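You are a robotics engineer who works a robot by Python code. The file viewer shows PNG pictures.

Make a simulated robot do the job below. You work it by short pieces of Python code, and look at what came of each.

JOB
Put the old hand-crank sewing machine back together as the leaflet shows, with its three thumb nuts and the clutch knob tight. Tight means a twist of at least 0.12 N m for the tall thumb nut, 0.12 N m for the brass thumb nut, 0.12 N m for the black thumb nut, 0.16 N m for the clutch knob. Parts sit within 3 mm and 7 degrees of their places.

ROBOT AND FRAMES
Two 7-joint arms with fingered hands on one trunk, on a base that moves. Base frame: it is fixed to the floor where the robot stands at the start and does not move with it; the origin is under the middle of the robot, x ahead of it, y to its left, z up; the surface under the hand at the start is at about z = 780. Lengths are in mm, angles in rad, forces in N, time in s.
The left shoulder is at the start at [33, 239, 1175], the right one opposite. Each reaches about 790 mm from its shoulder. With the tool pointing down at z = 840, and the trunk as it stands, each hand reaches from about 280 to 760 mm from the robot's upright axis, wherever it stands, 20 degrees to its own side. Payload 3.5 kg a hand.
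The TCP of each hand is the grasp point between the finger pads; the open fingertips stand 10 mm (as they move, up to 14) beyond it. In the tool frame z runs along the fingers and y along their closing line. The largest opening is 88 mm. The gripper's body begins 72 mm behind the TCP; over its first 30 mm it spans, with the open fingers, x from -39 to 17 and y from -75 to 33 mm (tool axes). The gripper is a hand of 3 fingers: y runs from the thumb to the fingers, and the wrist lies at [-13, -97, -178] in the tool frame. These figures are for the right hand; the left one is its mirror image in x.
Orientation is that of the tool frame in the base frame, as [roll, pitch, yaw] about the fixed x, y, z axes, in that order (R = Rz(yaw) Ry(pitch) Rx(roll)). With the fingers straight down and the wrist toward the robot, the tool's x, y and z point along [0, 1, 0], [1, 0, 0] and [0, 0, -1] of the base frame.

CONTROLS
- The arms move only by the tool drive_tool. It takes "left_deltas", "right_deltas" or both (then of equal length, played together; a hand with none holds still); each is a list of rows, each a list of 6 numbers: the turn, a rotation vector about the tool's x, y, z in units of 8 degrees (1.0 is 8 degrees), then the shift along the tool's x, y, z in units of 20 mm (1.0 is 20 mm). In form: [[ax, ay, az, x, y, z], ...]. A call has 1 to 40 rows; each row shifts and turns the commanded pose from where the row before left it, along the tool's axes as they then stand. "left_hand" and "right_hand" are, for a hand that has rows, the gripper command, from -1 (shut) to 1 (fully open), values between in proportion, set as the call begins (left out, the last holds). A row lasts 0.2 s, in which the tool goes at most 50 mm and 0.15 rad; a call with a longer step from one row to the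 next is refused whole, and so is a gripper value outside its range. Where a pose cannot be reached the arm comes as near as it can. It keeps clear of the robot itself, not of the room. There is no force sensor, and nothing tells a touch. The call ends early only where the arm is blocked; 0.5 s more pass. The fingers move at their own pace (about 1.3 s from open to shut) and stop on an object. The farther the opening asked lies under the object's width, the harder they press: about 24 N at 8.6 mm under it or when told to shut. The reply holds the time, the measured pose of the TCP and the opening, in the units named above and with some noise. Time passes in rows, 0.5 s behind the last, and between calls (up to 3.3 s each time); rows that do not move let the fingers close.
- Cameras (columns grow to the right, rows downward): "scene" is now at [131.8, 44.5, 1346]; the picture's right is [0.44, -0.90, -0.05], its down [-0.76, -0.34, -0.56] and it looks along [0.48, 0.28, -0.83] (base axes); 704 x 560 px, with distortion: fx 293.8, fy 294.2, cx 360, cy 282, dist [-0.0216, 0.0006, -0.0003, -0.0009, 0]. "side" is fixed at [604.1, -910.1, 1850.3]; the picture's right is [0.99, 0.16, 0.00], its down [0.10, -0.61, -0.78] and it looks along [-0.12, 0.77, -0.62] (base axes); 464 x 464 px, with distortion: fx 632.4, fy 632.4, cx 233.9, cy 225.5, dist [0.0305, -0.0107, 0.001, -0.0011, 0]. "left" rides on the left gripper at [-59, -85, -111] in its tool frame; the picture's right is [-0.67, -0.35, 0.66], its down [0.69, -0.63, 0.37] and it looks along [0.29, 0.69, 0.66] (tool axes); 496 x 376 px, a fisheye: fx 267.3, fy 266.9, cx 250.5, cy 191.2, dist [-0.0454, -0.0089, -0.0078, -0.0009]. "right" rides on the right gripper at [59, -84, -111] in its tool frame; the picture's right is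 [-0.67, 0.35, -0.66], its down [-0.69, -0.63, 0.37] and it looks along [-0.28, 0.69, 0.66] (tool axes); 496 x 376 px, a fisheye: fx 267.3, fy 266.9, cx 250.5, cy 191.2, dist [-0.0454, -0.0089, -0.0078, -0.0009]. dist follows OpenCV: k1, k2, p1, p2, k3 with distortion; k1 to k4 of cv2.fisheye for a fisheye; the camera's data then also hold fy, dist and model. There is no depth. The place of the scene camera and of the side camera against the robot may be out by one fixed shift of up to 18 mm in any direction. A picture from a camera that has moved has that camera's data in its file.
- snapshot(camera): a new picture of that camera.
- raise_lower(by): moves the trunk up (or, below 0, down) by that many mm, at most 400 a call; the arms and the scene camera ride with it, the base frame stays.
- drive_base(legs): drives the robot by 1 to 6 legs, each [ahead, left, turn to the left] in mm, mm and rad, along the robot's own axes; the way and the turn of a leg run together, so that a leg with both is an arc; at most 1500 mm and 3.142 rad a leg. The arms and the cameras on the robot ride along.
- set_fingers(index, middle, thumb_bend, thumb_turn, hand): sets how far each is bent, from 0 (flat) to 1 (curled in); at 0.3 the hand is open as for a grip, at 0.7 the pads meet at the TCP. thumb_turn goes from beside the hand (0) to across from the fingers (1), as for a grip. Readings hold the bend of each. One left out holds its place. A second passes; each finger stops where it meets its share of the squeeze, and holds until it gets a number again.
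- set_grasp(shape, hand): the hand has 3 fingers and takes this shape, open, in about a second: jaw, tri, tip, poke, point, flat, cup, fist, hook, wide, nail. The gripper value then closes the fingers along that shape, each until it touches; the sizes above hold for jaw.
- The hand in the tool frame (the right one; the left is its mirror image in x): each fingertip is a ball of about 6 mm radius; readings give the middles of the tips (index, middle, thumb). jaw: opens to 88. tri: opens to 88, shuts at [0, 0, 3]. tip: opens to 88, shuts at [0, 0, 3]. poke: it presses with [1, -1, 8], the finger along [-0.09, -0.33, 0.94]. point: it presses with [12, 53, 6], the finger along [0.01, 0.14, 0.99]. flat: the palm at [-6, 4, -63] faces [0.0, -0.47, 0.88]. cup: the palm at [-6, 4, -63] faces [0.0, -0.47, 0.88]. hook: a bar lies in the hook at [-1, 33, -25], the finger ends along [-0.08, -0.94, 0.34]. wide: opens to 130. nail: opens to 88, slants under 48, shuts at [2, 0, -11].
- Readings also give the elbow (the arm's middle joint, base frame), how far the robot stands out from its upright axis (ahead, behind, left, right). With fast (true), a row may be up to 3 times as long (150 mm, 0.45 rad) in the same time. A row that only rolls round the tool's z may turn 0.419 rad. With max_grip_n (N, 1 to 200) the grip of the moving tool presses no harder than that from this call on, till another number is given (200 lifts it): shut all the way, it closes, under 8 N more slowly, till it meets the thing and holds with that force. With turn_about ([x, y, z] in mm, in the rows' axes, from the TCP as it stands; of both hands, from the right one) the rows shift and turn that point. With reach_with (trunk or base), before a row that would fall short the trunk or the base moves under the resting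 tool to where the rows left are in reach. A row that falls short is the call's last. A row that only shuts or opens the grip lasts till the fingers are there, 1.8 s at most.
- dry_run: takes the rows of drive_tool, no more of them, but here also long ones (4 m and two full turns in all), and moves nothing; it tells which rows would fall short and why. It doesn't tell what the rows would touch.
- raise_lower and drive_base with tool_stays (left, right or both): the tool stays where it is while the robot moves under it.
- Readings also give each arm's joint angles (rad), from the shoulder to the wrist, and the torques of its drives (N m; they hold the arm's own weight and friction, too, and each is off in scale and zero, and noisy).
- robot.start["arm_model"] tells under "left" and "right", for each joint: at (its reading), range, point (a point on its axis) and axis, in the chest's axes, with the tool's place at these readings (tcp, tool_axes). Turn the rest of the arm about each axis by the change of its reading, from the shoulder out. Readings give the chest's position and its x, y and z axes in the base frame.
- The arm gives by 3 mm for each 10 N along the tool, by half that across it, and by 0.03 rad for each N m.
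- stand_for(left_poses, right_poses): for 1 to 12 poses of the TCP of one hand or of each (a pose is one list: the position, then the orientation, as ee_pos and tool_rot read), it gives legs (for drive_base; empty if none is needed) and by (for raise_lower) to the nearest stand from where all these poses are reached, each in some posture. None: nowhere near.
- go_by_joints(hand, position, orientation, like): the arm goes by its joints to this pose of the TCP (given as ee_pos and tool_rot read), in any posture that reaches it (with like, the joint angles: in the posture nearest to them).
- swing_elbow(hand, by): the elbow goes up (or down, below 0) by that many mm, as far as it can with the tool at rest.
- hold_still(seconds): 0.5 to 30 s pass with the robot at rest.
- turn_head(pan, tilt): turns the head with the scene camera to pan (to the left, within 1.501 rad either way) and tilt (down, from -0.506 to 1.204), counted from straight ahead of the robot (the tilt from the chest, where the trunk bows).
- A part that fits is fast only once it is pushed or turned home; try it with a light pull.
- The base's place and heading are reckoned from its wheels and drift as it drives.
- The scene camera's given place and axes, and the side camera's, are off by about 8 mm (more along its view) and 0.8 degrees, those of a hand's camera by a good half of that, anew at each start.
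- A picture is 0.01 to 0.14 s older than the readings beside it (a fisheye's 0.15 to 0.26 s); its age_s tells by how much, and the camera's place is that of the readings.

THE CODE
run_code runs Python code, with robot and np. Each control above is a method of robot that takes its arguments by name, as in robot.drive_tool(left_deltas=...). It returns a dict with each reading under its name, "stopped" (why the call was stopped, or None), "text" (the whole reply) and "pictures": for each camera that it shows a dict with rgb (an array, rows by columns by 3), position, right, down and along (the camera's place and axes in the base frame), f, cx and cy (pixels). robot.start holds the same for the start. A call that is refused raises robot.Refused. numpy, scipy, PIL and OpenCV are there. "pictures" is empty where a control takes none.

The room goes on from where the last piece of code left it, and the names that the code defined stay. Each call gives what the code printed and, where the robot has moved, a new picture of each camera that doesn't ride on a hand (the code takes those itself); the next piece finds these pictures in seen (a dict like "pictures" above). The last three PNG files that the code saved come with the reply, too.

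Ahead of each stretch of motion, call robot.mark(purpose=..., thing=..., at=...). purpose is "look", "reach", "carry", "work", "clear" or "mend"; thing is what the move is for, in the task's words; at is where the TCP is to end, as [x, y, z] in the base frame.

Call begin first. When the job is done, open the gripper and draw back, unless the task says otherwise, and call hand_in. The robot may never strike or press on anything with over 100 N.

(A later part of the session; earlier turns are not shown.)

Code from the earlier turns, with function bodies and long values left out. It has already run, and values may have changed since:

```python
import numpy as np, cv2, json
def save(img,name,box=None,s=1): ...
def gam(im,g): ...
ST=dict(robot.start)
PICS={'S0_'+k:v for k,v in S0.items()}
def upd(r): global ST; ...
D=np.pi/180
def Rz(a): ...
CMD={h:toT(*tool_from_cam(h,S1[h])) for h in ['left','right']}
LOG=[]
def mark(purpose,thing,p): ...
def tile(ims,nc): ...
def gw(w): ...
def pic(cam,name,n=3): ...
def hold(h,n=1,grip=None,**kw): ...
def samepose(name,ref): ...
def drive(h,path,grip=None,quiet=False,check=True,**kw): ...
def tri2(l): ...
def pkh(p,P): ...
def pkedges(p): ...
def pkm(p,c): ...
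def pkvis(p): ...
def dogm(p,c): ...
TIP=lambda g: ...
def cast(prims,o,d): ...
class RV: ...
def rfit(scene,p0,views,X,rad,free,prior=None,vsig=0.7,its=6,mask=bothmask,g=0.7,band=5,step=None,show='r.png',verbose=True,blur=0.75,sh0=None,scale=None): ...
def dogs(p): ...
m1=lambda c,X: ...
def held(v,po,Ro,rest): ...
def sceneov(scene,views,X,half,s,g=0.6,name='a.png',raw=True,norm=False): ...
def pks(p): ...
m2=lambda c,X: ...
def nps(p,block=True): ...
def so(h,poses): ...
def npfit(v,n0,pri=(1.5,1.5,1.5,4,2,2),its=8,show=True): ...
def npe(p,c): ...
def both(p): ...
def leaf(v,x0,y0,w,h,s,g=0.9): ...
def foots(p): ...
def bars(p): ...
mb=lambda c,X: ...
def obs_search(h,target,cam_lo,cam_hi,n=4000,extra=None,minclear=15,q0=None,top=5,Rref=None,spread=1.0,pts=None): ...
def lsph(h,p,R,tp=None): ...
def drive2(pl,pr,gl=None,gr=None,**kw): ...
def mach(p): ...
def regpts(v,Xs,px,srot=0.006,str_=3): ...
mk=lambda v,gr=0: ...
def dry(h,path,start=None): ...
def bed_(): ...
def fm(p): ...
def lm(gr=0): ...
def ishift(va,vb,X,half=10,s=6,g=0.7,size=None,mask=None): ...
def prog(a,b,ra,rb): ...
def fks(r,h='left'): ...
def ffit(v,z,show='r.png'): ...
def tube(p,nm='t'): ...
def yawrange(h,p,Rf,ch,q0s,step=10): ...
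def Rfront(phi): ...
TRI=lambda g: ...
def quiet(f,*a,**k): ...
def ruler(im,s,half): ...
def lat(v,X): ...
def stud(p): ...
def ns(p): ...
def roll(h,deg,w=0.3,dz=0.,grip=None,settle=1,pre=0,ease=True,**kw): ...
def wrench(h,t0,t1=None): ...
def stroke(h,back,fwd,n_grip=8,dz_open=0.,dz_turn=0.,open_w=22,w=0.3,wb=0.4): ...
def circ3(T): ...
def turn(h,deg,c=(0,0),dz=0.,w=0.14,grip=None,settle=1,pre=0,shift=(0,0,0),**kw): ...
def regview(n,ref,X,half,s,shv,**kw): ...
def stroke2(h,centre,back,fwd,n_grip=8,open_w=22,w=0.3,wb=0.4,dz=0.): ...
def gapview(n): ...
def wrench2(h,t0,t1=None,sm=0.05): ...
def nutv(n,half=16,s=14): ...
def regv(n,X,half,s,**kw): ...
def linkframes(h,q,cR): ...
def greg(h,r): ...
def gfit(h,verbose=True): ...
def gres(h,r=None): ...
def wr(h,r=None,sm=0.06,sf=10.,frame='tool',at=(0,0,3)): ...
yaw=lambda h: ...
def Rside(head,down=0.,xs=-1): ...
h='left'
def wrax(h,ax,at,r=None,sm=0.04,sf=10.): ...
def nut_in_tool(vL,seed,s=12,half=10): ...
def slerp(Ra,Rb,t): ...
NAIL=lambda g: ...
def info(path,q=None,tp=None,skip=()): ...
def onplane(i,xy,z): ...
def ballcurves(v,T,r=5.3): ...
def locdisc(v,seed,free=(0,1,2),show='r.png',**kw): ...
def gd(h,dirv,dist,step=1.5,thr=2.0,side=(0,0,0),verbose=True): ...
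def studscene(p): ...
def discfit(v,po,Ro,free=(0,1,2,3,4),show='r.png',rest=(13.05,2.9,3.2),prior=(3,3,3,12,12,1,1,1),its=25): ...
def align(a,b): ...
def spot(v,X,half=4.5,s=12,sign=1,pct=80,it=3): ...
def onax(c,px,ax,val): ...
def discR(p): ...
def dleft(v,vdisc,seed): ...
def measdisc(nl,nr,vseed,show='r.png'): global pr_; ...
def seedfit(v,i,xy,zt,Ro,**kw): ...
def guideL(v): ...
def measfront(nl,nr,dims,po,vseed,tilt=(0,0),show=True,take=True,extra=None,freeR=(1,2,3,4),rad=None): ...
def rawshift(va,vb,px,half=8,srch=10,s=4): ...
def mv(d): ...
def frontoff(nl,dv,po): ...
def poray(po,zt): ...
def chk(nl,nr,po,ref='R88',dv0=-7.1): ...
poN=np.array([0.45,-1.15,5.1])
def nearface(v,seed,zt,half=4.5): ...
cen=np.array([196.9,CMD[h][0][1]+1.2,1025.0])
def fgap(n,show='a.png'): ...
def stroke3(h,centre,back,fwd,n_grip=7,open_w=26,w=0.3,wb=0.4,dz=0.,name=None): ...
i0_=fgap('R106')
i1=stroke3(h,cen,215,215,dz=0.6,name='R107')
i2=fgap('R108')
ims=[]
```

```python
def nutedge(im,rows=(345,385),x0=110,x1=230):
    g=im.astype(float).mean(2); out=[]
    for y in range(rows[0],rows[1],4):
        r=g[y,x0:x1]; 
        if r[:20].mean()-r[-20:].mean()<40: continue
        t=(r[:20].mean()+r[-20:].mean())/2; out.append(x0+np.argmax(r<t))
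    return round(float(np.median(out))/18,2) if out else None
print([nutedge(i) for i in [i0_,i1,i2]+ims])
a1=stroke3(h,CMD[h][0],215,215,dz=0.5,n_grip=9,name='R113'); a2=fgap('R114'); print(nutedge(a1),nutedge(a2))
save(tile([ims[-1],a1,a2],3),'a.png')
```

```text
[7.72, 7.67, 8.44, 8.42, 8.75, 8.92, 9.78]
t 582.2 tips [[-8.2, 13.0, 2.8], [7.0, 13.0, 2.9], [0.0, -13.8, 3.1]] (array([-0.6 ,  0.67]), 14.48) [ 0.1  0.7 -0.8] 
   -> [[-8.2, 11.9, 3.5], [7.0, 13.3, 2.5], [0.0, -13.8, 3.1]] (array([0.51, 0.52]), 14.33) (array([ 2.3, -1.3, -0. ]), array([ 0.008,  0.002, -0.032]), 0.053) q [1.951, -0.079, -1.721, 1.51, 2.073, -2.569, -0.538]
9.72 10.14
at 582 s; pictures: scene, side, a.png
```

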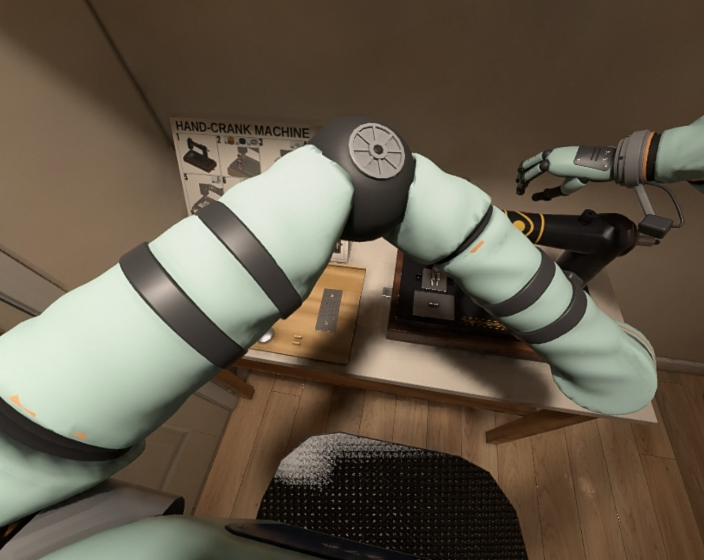

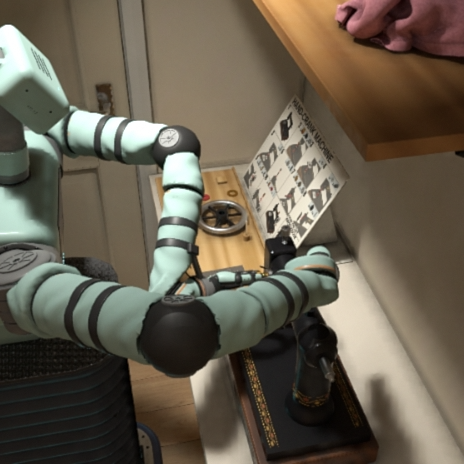

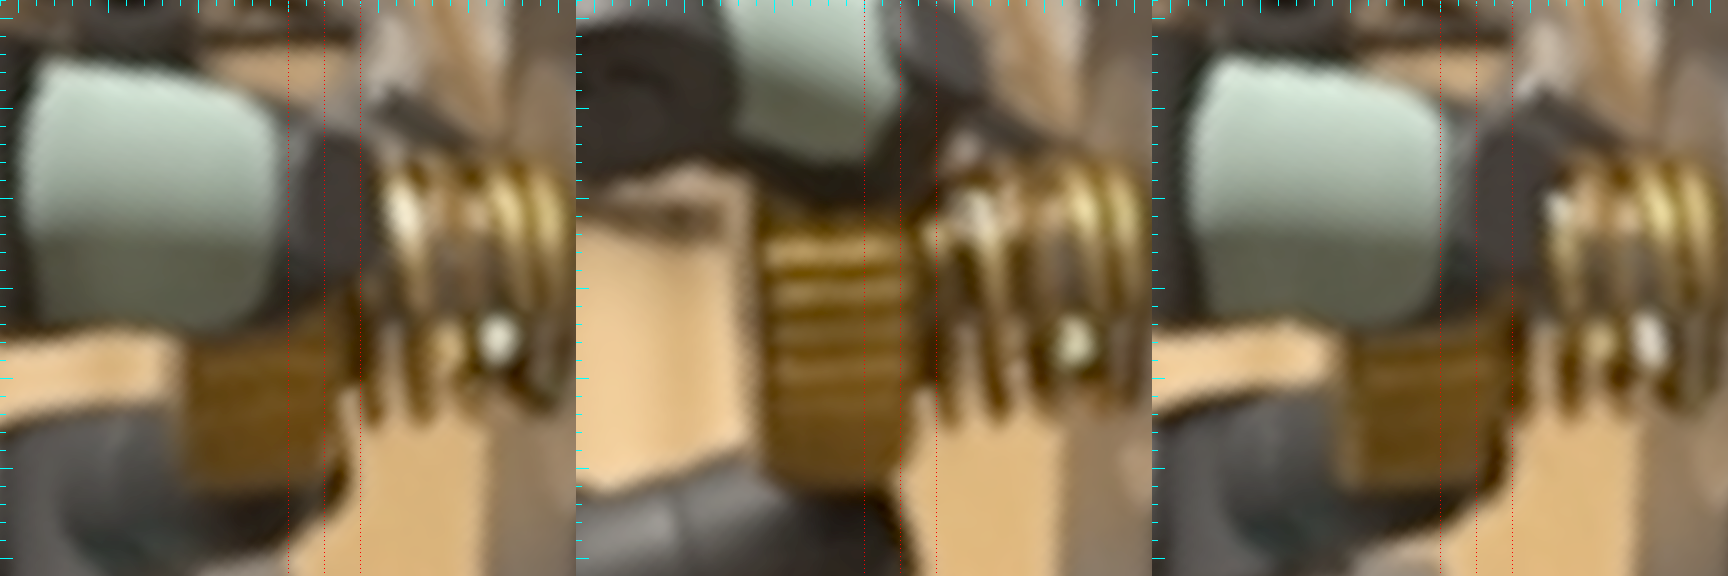

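```python
import inspect
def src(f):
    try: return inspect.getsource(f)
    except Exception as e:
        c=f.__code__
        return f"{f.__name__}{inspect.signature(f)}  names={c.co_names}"
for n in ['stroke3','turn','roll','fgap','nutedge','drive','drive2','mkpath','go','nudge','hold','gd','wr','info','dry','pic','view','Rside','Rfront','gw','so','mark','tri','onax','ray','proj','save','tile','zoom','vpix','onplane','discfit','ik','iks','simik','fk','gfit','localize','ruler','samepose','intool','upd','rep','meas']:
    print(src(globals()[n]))
print(CMD['left'],CMD['right'])
```

```text
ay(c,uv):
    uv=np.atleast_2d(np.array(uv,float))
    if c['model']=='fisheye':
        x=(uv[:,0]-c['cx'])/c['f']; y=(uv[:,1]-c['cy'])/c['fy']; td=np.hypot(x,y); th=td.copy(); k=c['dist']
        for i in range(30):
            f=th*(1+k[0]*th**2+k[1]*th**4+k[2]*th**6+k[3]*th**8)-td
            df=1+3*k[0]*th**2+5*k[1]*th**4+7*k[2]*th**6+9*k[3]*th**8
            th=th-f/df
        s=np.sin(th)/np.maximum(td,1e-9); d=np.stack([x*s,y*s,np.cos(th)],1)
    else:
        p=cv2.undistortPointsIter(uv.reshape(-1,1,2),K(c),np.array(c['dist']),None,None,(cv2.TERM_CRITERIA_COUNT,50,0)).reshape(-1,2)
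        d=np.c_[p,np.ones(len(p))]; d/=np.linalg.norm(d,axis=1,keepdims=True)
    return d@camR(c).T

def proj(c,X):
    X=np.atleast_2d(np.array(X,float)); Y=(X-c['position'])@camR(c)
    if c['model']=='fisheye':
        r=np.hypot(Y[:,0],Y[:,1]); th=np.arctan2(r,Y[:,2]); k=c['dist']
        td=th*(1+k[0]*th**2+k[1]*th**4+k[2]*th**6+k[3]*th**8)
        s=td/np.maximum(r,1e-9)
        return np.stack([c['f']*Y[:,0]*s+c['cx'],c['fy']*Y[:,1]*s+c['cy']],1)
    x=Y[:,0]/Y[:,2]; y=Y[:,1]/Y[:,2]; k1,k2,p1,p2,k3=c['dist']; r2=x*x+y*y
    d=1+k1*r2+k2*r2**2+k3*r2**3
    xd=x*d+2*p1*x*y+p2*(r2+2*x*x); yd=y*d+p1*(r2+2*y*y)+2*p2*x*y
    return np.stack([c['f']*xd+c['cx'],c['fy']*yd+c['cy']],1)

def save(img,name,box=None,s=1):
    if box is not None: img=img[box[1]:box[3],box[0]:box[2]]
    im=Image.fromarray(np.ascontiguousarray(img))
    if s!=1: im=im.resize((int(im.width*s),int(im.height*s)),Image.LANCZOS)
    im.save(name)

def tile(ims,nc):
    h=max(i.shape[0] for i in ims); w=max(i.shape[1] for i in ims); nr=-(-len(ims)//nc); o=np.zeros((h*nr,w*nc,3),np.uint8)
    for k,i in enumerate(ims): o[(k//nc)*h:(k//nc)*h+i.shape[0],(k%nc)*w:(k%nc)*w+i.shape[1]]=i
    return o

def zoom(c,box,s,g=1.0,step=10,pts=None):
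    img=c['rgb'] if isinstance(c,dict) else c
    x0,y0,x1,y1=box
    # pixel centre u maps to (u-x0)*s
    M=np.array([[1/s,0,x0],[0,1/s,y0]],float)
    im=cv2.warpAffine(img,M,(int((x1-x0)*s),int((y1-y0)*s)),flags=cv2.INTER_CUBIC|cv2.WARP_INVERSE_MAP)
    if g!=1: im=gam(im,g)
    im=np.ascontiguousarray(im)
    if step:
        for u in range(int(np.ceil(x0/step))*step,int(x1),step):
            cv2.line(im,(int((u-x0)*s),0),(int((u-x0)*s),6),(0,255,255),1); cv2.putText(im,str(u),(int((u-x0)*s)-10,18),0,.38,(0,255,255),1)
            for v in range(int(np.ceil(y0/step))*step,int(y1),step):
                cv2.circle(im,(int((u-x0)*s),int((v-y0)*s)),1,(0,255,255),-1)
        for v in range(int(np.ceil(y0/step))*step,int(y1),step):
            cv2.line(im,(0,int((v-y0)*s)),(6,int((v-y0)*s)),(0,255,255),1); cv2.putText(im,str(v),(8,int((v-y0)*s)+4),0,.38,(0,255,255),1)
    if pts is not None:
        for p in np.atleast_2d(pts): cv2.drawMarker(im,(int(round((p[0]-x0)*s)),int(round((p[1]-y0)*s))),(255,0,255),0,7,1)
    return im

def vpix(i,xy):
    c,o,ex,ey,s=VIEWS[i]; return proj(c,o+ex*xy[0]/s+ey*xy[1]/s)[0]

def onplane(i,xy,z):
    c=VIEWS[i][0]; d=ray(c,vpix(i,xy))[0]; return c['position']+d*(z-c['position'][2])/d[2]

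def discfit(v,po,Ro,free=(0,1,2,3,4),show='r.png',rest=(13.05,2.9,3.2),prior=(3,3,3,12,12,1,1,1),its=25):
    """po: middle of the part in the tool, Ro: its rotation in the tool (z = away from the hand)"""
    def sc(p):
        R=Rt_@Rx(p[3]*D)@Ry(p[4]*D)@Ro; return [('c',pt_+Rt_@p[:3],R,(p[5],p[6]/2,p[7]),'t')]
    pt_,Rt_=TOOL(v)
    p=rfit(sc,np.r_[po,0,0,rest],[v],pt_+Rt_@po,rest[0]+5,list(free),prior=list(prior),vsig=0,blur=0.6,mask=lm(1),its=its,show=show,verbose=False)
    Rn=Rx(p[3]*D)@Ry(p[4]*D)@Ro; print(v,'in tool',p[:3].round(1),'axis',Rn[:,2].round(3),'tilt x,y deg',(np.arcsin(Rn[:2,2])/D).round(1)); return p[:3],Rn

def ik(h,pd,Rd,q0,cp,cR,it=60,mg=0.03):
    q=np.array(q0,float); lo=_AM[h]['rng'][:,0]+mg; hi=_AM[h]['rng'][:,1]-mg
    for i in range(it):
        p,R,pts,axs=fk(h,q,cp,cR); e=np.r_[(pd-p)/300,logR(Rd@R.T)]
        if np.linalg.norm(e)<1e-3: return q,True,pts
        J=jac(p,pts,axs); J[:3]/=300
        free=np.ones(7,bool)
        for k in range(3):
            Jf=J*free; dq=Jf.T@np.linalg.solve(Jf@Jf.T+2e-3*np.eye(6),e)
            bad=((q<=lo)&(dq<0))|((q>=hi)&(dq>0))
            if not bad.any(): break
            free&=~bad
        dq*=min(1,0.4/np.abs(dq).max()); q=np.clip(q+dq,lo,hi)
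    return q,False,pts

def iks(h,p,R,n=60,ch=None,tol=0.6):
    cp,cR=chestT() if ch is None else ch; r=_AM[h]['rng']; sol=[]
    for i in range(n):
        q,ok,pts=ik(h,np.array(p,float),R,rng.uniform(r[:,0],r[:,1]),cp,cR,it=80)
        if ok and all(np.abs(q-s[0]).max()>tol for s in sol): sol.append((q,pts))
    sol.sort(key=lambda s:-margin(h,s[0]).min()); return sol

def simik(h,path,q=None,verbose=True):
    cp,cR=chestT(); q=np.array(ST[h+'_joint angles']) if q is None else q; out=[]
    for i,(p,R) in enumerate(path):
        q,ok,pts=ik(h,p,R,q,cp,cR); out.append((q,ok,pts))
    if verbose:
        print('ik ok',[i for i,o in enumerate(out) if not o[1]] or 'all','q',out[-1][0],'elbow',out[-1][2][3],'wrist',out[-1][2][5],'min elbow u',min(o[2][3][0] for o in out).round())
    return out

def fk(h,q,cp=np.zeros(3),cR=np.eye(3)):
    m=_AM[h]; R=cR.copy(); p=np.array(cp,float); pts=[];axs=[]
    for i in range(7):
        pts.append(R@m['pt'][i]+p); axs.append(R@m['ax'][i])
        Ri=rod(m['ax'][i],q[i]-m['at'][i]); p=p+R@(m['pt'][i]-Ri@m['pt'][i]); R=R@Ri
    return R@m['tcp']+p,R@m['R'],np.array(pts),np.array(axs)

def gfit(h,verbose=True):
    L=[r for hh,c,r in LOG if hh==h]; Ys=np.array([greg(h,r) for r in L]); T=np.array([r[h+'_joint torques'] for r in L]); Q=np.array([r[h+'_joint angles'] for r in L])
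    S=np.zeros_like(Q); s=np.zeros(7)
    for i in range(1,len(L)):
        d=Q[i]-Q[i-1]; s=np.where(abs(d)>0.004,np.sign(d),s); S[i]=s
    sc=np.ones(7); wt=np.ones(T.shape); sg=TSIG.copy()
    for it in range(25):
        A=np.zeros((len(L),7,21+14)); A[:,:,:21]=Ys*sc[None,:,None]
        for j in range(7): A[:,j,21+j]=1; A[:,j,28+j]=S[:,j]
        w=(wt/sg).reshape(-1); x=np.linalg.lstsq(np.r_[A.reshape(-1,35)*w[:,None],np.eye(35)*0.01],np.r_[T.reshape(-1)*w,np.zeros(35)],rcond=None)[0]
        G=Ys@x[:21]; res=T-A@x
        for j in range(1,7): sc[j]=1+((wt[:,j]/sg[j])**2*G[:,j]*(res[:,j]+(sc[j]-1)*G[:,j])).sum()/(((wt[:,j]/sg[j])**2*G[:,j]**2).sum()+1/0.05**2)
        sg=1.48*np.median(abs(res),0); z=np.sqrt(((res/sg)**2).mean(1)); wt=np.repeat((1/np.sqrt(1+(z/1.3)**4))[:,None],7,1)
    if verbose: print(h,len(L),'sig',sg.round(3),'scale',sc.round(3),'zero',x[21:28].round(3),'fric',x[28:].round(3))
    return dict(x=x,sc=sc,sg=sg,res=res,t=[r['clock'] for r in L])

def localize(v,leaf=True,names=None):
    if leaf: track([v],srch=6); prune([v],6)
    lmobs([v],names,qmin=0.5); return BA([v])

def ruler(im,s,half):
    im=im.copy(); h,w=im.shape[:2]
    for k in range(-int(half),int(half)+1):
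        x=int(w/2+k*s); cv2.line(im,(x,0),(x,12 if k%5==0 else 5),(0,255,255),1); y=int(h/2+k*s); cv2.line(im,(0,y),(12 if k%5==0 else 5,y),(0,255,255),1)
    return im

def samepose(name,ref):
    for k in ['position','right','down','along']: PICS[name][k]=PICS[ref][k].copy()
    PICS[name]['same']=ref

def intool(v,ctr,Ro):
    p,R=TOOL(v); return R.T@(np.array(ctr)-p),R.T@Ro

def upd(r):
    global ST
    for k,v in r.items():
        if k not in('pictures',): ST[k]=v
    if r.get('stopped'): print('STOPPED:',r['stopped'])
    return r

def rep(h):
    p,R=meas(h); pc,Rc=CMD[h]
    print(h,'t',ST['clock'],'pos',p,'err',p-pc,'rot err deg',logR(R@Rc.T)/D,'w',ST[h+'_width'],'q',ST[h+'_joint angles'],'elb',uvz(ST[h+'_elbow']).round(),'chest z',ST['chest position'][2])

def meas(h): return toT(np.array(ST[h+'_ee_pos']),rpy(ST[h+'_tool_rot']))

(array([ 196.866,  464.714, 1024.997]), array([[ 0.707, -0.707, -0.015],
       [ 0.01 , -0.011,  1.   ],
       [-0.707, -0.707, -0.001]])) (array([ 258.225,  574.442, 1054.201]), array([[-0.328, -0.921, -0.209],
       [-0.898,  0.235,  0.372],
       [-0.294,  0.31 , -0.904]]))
at 582 s; pictures: none, as the robot has not moved
```

```python
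mark('work','brass thumb nut',CMD[h][0])
a1=stroke3(h,CMD[h][0],215,215,dz=0.4,n_grip=9,name='R115'); a2=fgap('R116'); print(nutedge(a1),nutedge(a2))
save(tile([a1,a2],2),'a.png')
pic('left','L158'); save(PICS['L158']['rgb'],'b.png',s=2)
```

```text
t 590.8 tips [[-6.6, 12.7, 2.7], [7.5, 12.4, 2.5], [0.0, -15.4, 1.3]] (array([ 0.17, -0.53]), 14.87) [ 0.7  0.7 -0.6] 
   -> [[-7.7, 12.1, 3.0], [7.5, 12.4, 2.5], [1.3, -14.5, 2.7]] (array([ 0.14, -0.07]), 14.48) (array([ 3.1, -0.4, -3.8]), array([ 0.015,  0.01 , -0.06 ]), 0.053) q [1.972, -0.08, -1.735, 1.51, 2.063, -2.52, -0.565]
10.17 10.39
at 591 s; pictures: scene, side, a.png, b.png
```

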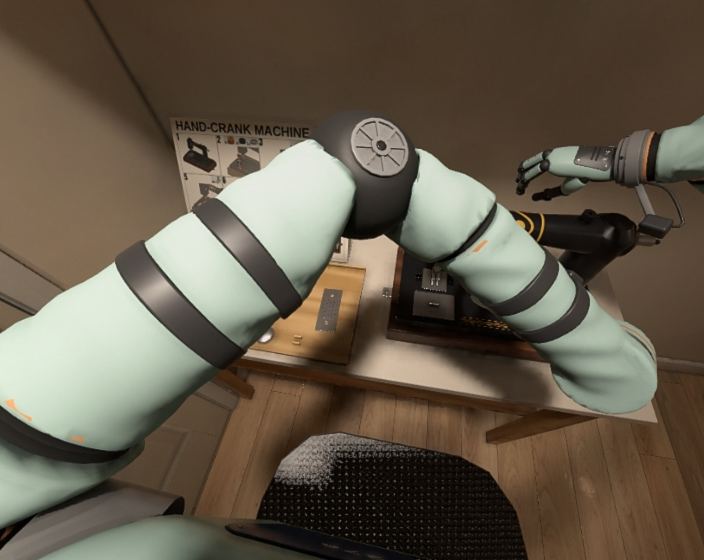

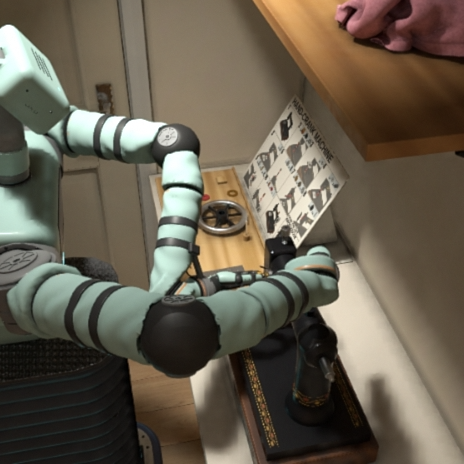

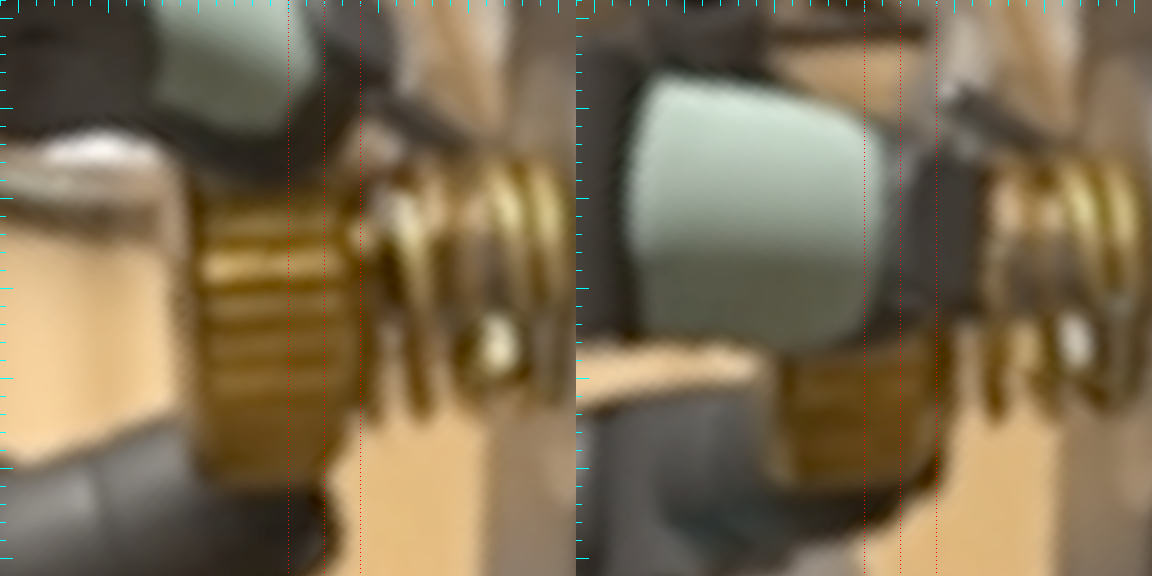

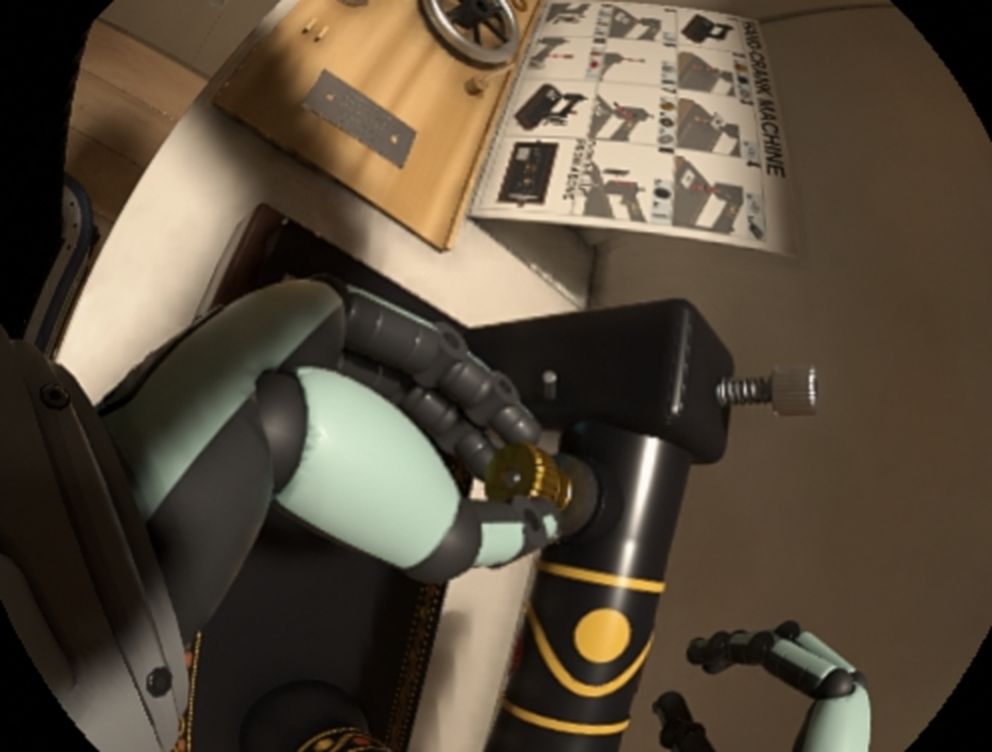

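```python
for hh,c,r in LOG[-16:]:
    print(r['clock'],r['left_fingertips'],wr('left',r,frame='table'),r['left_joint angles'][6],r['left_joint torques'][4:])
ws=[]
for i in range(5):
    r=upd(robot.hold_still(seconds=0.5)); w=wr(h,frame='table'); ws.append(np.r_[w[0],w[1]]); print(r['left_fingertips'],w)
print(np.mean(ws,0))
```

```text
548.0 [[-7.0, 11.7, 3.4], [8.2, 11.4, 3.4], [0.3, -16.0, 2.8]] (array([ 1.7, -1. ,  0.6]), array([-0.013, -0.012,  0.014]), 0.053) -0.518 [-0.03, -0.34, -0.01]
552.0 [[-8.6, 18.5, 2.5], [7.3, 19.4, 3.8], [0.6, -20.2, 2.9]] (array([ 0.2, -0.4, -0.2]), array([-0.006,  0.006, -0.049]), 0.06) 1.894 [-0.23, -0.28, 0.0]
553.2 [[-7.1, 11.7, 4.1], [8.3, 11.8, 3.8], [0.9, -15.9, 3.5]] (array([0.4, 0.1, 0.3]), array([-0.032, -0.007, -0.119]), 0.06) 1.89 [-0.13, -0.29, -0.08]
556.7 [[-8.4, 11.6, 3.1], [8.3, 12.2, 2.6], [0.4, -15.6, 1.9]] (array([ 1.2, -0.3, -2.3]), array([ 0.021, -0.006, -0.013]), 0.053) -0.557 [-0.31, -0.8, 0.01]
560.6 [[-8.6, 19.1, 2.5], [7.4, 19.6, 3.8], [-0.5, -20.4, 2.1]] (array([-0.1, -0.1,  0. ]), array([ 0.009, -0.007, -0.059]), 0.06) 1.88 [-0.22, -0.25, 0.0]
561.8 [[-7.4, 13.2, 3.5], [7.8, 11.3, 2.9], [-0.3, -15.2, 2.3]] (array([ 0.1,  1.2, -0.8]), array([-0.006, -0.008, -0.006]), 0.06) 1.876 [-0.48, -0.36, 0.04]
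565.3 [[-6.9, 12.2, 3.3], [7.6, 11.4, 3.4], [2.0, -14.9, 2.5]] (array([ 2.3, -1.3, -2.1]), array([-0.004, -0.004,  0.004]), 0.053) -0.541 [-0.3, -0.78, 0.05]
569.2 [[-7.0, 19.5, 2.6], [7.4, 19.1, 2.6], [-0.5, -20.1, 1.4]] (array([0.5, 0.4, 0.2]), array([ 0.019, -0.012,  0.002]), 0.06) 1.892 [-0.27, -0.36, 0.03]
570.2 [[-8.3, 12.8, 3.4], [8.7, 12.6, 3.1], [0.1, -14.5, 1.8]] (array([0.9, 1.1, 0.9]), array([ 0.011, -0.001, -0.042]), 0.06) 1.887 [-0.2, -0.34, -0.01]
573.7 [[-7.4, 11.7, 3.5], [8.7, 12.6, 3.1], [-0.4, -16.3, 2.6]] (array([ 1.8, -0.1,  0.5]), array([0.002, 0.003, 0.013]), 0.053) -0.559 [0.09, -0.31, 0.02]
577.6 [[-8.2, 19.4, 4.0], [7.8, 20.0, 3.0], [0.1, -19.7, 3.4]] (array([0.1, 0.6, 0.5]), array([ 0.01 , -0.013, -0.014]), 0.06) 1.883 [-0.2, -0.29, 0.03]
578.7 [[-8.2, 13.0, 2.8], [7.0, 13.0, 2.9], [0.0, -13.8, 3.1]] (array([ 0.1,  0.7, -0.8]), array([-0.023,  0.006, -0.006]), 0.06) 1.88 [-0.38, -0.32, 0.04]
582.2 [[-8.2, 11.9, 3.5], [7.0, 13.3, 2.5], [0.0, -13.8, 3.1]] (array([ 2.3, -1.3, -0. ]), array([ 0.008,  0.002, -0.032]), 0.053) -0.538 [-0.01, -0.49, 0.0]
586.1 [[-7.5, 19.1, 3.4], [7.5, 19.7, 2.3], [0.4, -20.3, 1.7]] (array([ 0.3,  0.2, -0.1]), array([-0.001, -0.002,  0.028]), 0.06) 1.892 [-0.25, -0.32, 0.06]
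587.3 [[-6.6, 12.7, 2.7], [7.5, 12.4, 2.5], [0.0, -15.4, 1.3]] (array([ 0.7,  0.7, -0.6]), array([ 0.014, -0.005,  0.012]), 0.06) 1.888 [-0.42, -0.43, 0.04]
590.8 [[-7.7, 12.1, 3.0], [7.5, 12.4, 2.5], [1.3, -14.5, 2.7]] (array([ 3.1, -0.4, -3.8]), array([ 0.015,  0.01 , -0.06 ]), 0.053) -0.565 [-0.28, -1.0, 0.07]
[[-7.7, 12.1, 3.0], [7.5, 12.4, 2.5], [1.3, -14.5, 2.7]] (array([ 2.3, -1.3, -2.5]), array([-0.013, -0.003,  0.046]), 0.053)
[[-6.9, 12.8, 3.3], [8.1, 12.0, 2.7], [0.5, -14.0, 1.5]] (array([ 3.2, -0.6, -2.4]), array([ 0.008, -0.007, -0.01 ]), 0.053)
[[-6.9, 12.8, 3.3], [8.1, 12.0, 2.7], [0.5, -14.0, 1.5]] (array([ 2.1, -0.1, -2. ]), array([0.003, 0.005, 0.028]), 0.053)
[[-6.9, 12.8, 3.3], [8.1, 12.0, 2.7], [0.5, -14.0, 1.5]] (array([ 2.1, -0.4, -1.8]), array([-0.005, -0.001,  0.011]), 0.053)
[[-6.9, 12.8, 3.3], [8.1, 12.0, 2.7], [0.5, -14.0, 1.5]] (array([ 2.5, -0.2, -1.8]), array([-0.016,  0.003,  0.001]), 0.053)
[ 2.44  -0.52  -2.1   -0.005 -0.001  0.015]
at 593 s; pictures: scene, side
```

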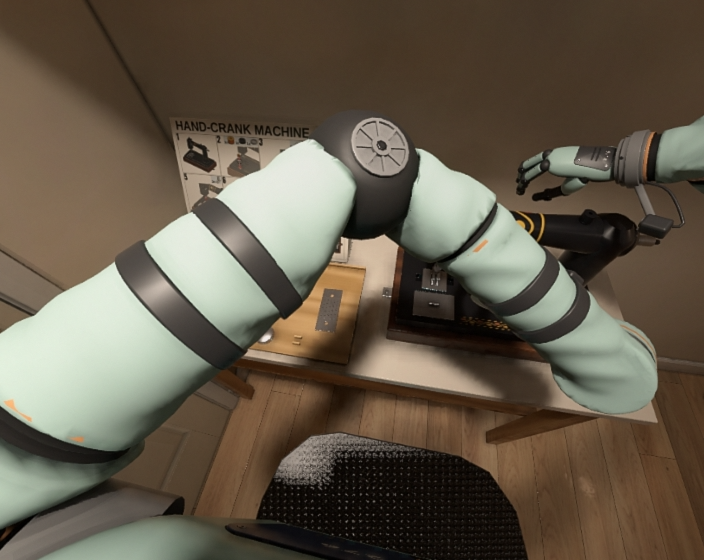

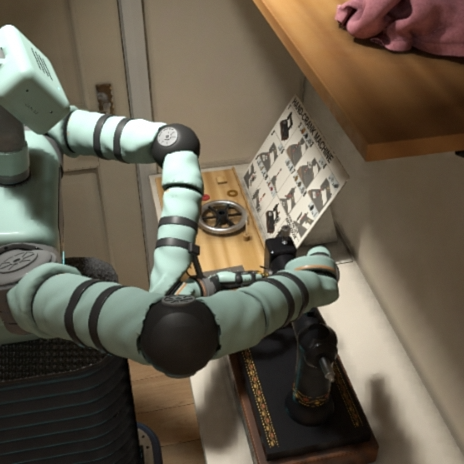

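```python
a3=stroke3(h,CMD[h][0]+[0.3,0,-0.3],215,215,dz=0.4,n_grip=9,name='R117'); a4=fgap('R118'); print(nutedge(a3),nutedge(a4))
save(tile([a1,a2,a3,a4],2),'a.png')
def avgw(n=4):
    ws=[]
    for i in range(n):
        r=upd(robot.hold_still(seconds=0.5)); w=wr(h,frame='table'); ws.append(np.r_[w[0],w[1]])
    print(np.mean(ws,0), r[h+'_fingertips']); return np.mean(ws,0)
avgw(4)
```

```text
t 602.0 tips [[-8.7, 12.0, 3.1], [7.3, 12.7, 3.0], [-0.4, -14.4, 1.9]] (array([-0.17,  0.18]), 14.58) [-0.4 -0.8  0.1] 
   -> [[-8.7, 12.0, 3.1], [8.1, 13.2, 2.8], [0.9, -14.1, 1.5]] (array([0.56, 0.59]), 14.69) (array([ 1.2,  0.8, -2.1]), array([-0.01 ,  0.001,  0.006]), 0.053) q [1.948, -0.075, -1.716, 1.513, 2.073, -2.573, -0.539]
10.72 11.0
[ 1.175  0.375 -1.825 -0.007 -0.001 -0.015] [[-8.7, 12.0, 3.1], [8.0, 12.7, 3.6], [0.9, -14.1, 1.5]]
at 604 s; pictures: scene, side, a.png
```

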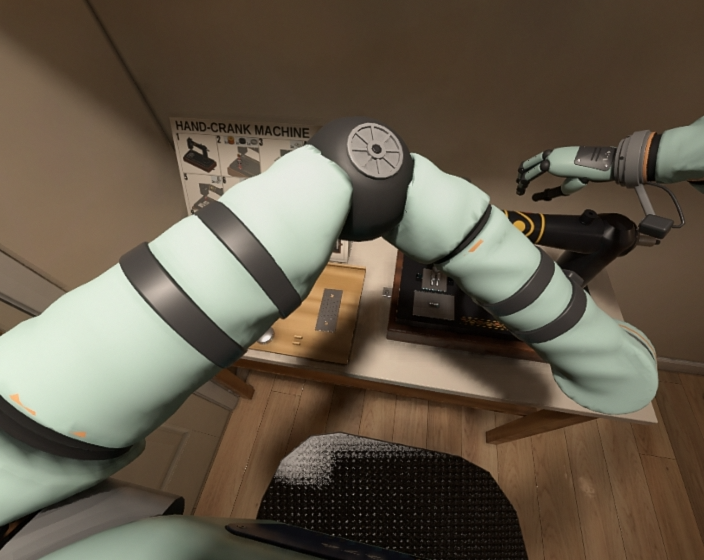

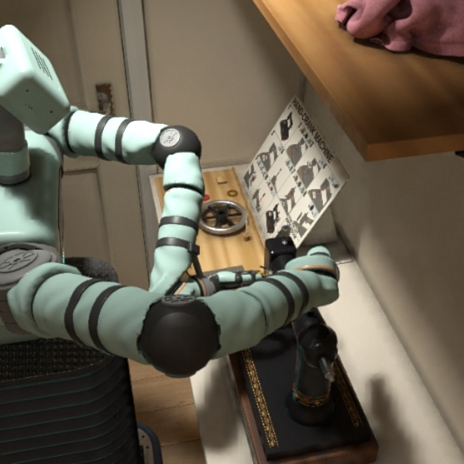

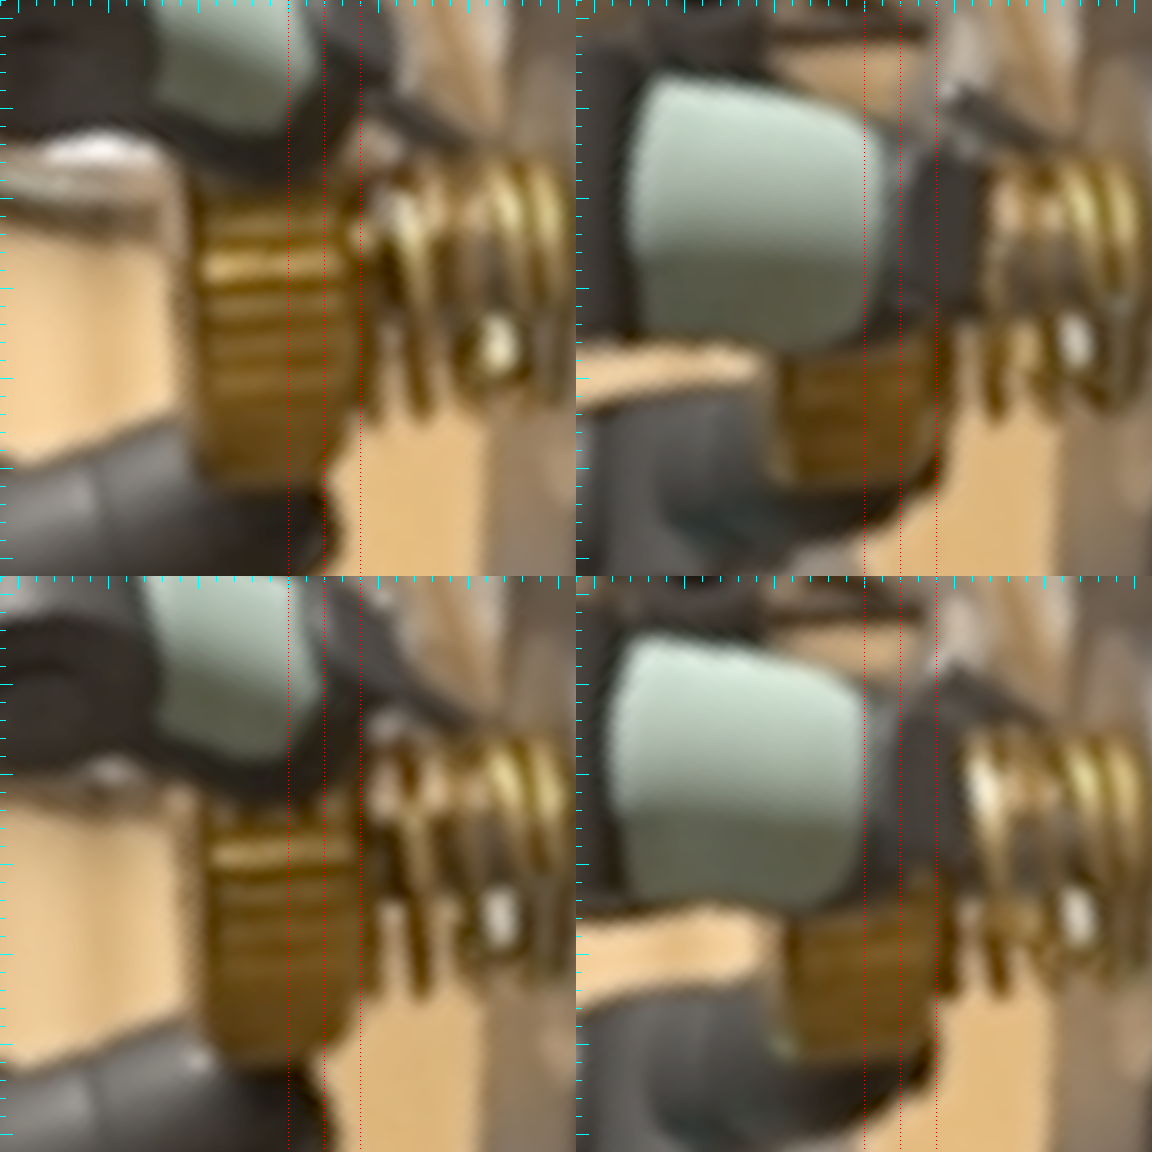

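```python
a5=stroke3(h,CMD[h][0]+[0.2,0,-0.2],215,215,dz=0.5,n_grip=9,name='R119'); a6=fgap('R120'); print(nutedge(a5),nutedge(a6))
save(tile([a3,a4,a5,a6],2),'a.png'); avgw(3)
```

```text
t 612.6 tips [[-8.3, 13.0, 4.3], [8.1, 12.7, 3.2], [-0.7, -15.3, 1.6]] (array([-0.34, -0.03]), 15.27) [-0.  -1.4 -1. ] 
   -> [[-8.3, 13.0, 4.3], [8.1, 12.7, 3.2], [4.2, -14.2, 1.7]] (array([-0.33,  0.19]), 15.09) (array([ 4.1,  1. , -5.8]), array([-0.004,  0.013, -0.044]), 0.053) q [1.95, -0.08, -1.721, 1.504, 2.066, -2.553, -0.557]
10.97 None
[ 2.967  0.9   -4.367 -0.01   0.006  0.017] [[-7.3, 12.5, 3.6], [7.8, 10.6, 2.9], [1.8, -13.5, 2.1]]
at 614 s; pictures: scene, side, a.png
```

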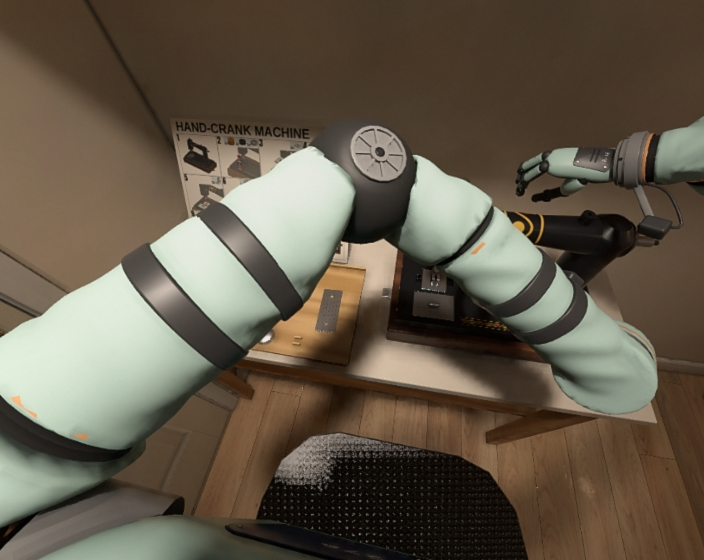

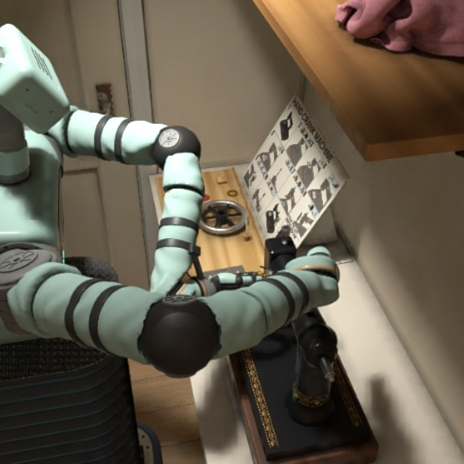

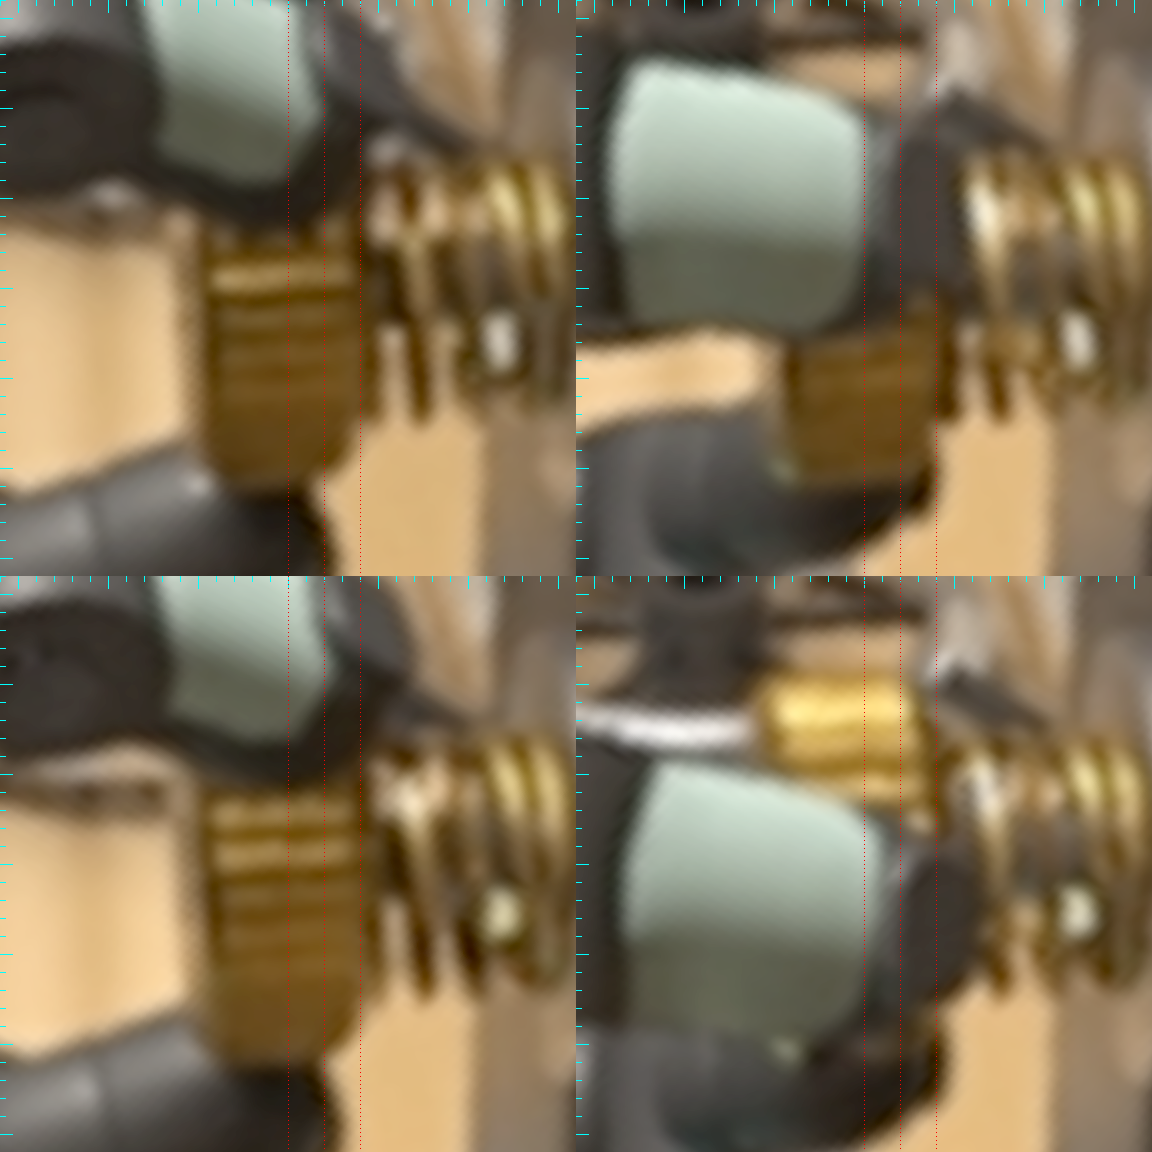

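```python
def back(h,deg,centre=None,open_w=26,wb=0.4):
    p,R=CMD[h]; centre=p if centre is None else np.array(centre,float)
    a=-deg*D; n=int(np.ceil(abs(a)/wb)); wts=np.ones(n+1); wts[0]=wts[-1]=0.5; cum=np.cumsum(wts)/wts.sum()
    path=[(p,R),(centre,R)]+[(centre,R@Rz(a*c)) for c in cum]
    drive(h,path,grip=gw(open_w),quiet=True)
back(h,215)
a7=fgap('R121'); print(nutedge(a7))
save(tile([a1,a3,a5,a7],2),'a.png')
```

```text
11.11
at 618 s; pictures: scene, side, a.png
```

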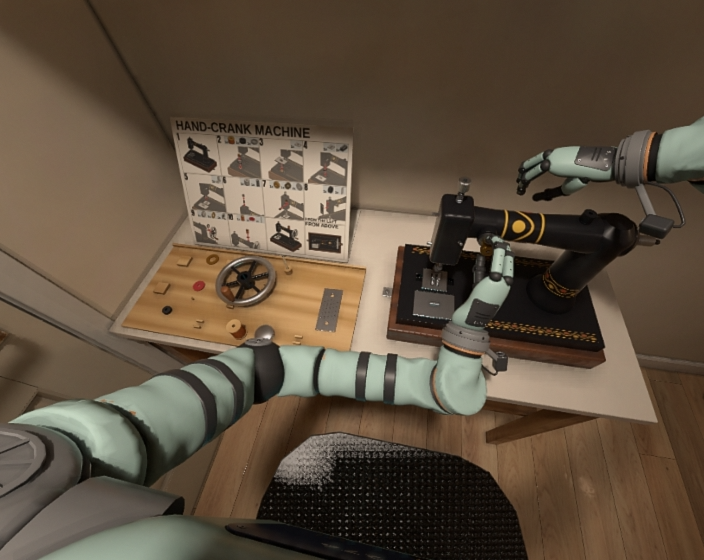

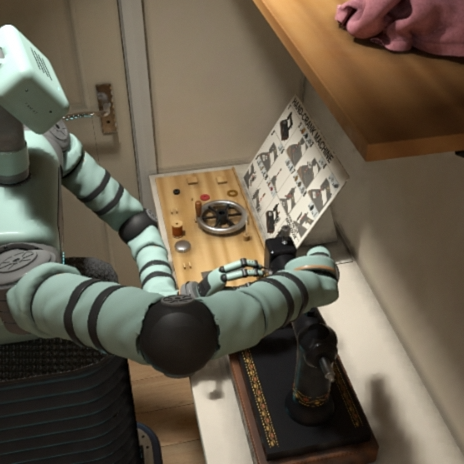

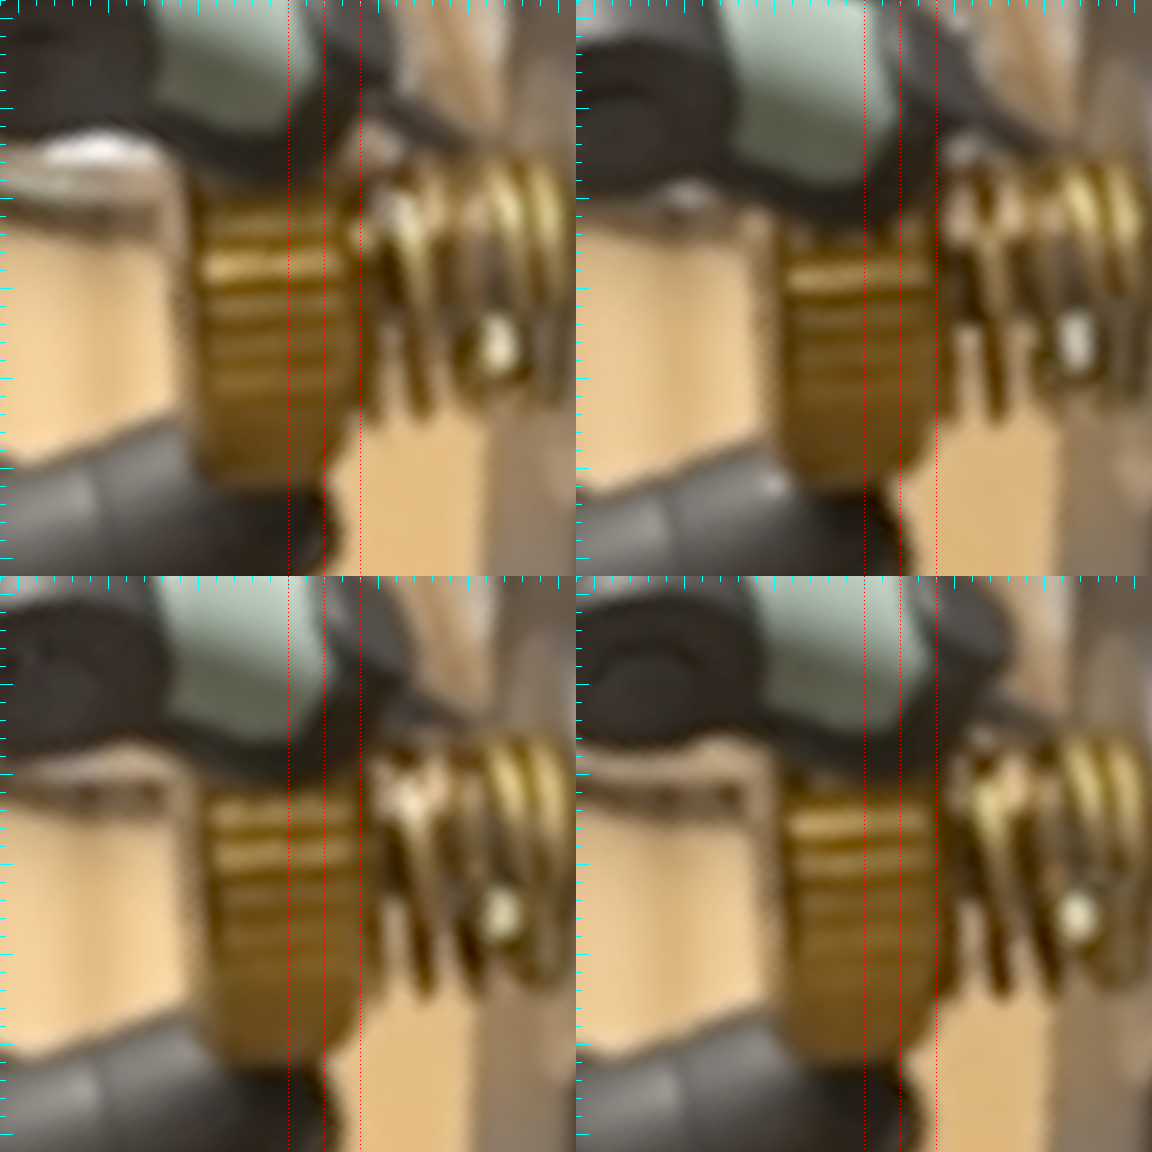

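```python
def prof(n):
    s=ishift('R99',n,[196.5,487,1031],half=(5,14))[0]
    im=regview(n,'R99',[196.5,470,1028],(22,16),18,s,g=1.0).astype(float).mean(2); return im,s
out=[]
for n in ['R109','R111','R113','R115','R117','R119','R121']:
    try:
        im,s=prof(n); r=im[350:395].mean(0); x0=230; x1=340
        g=np.gradient(cv2.GaussianBlur(r[None],(0,0),3)[0]); w=np.clip(-g[x0:x1],0,None)**2; 
        e=(w*np.arange(x0,x1)).sum()/w.sum()/18
        print(n,np.round(s,2),round(e,2)); out.append(np.repeat(im[250:430,:,None],3,2).astype(np.uint8))
    except Exception as ex: print(n,ex)
save(gam(tile(out,1),0.7),'a.png')
```

```text
R109 [-0.22 -0.92] 14.29
R111 [-0.38 -1.2 ] 15.03
R113 [-0.28 -1.14] 15.67
R115 [-0.24 -1.05] 16.02
R117 [-0.21 -1.1 ] 16.57
R119 [ 0.36 -1.15] 16.8
R121 [ 0.33 -1.4 ] 16.88
at 618 s; pictures: a.png
```

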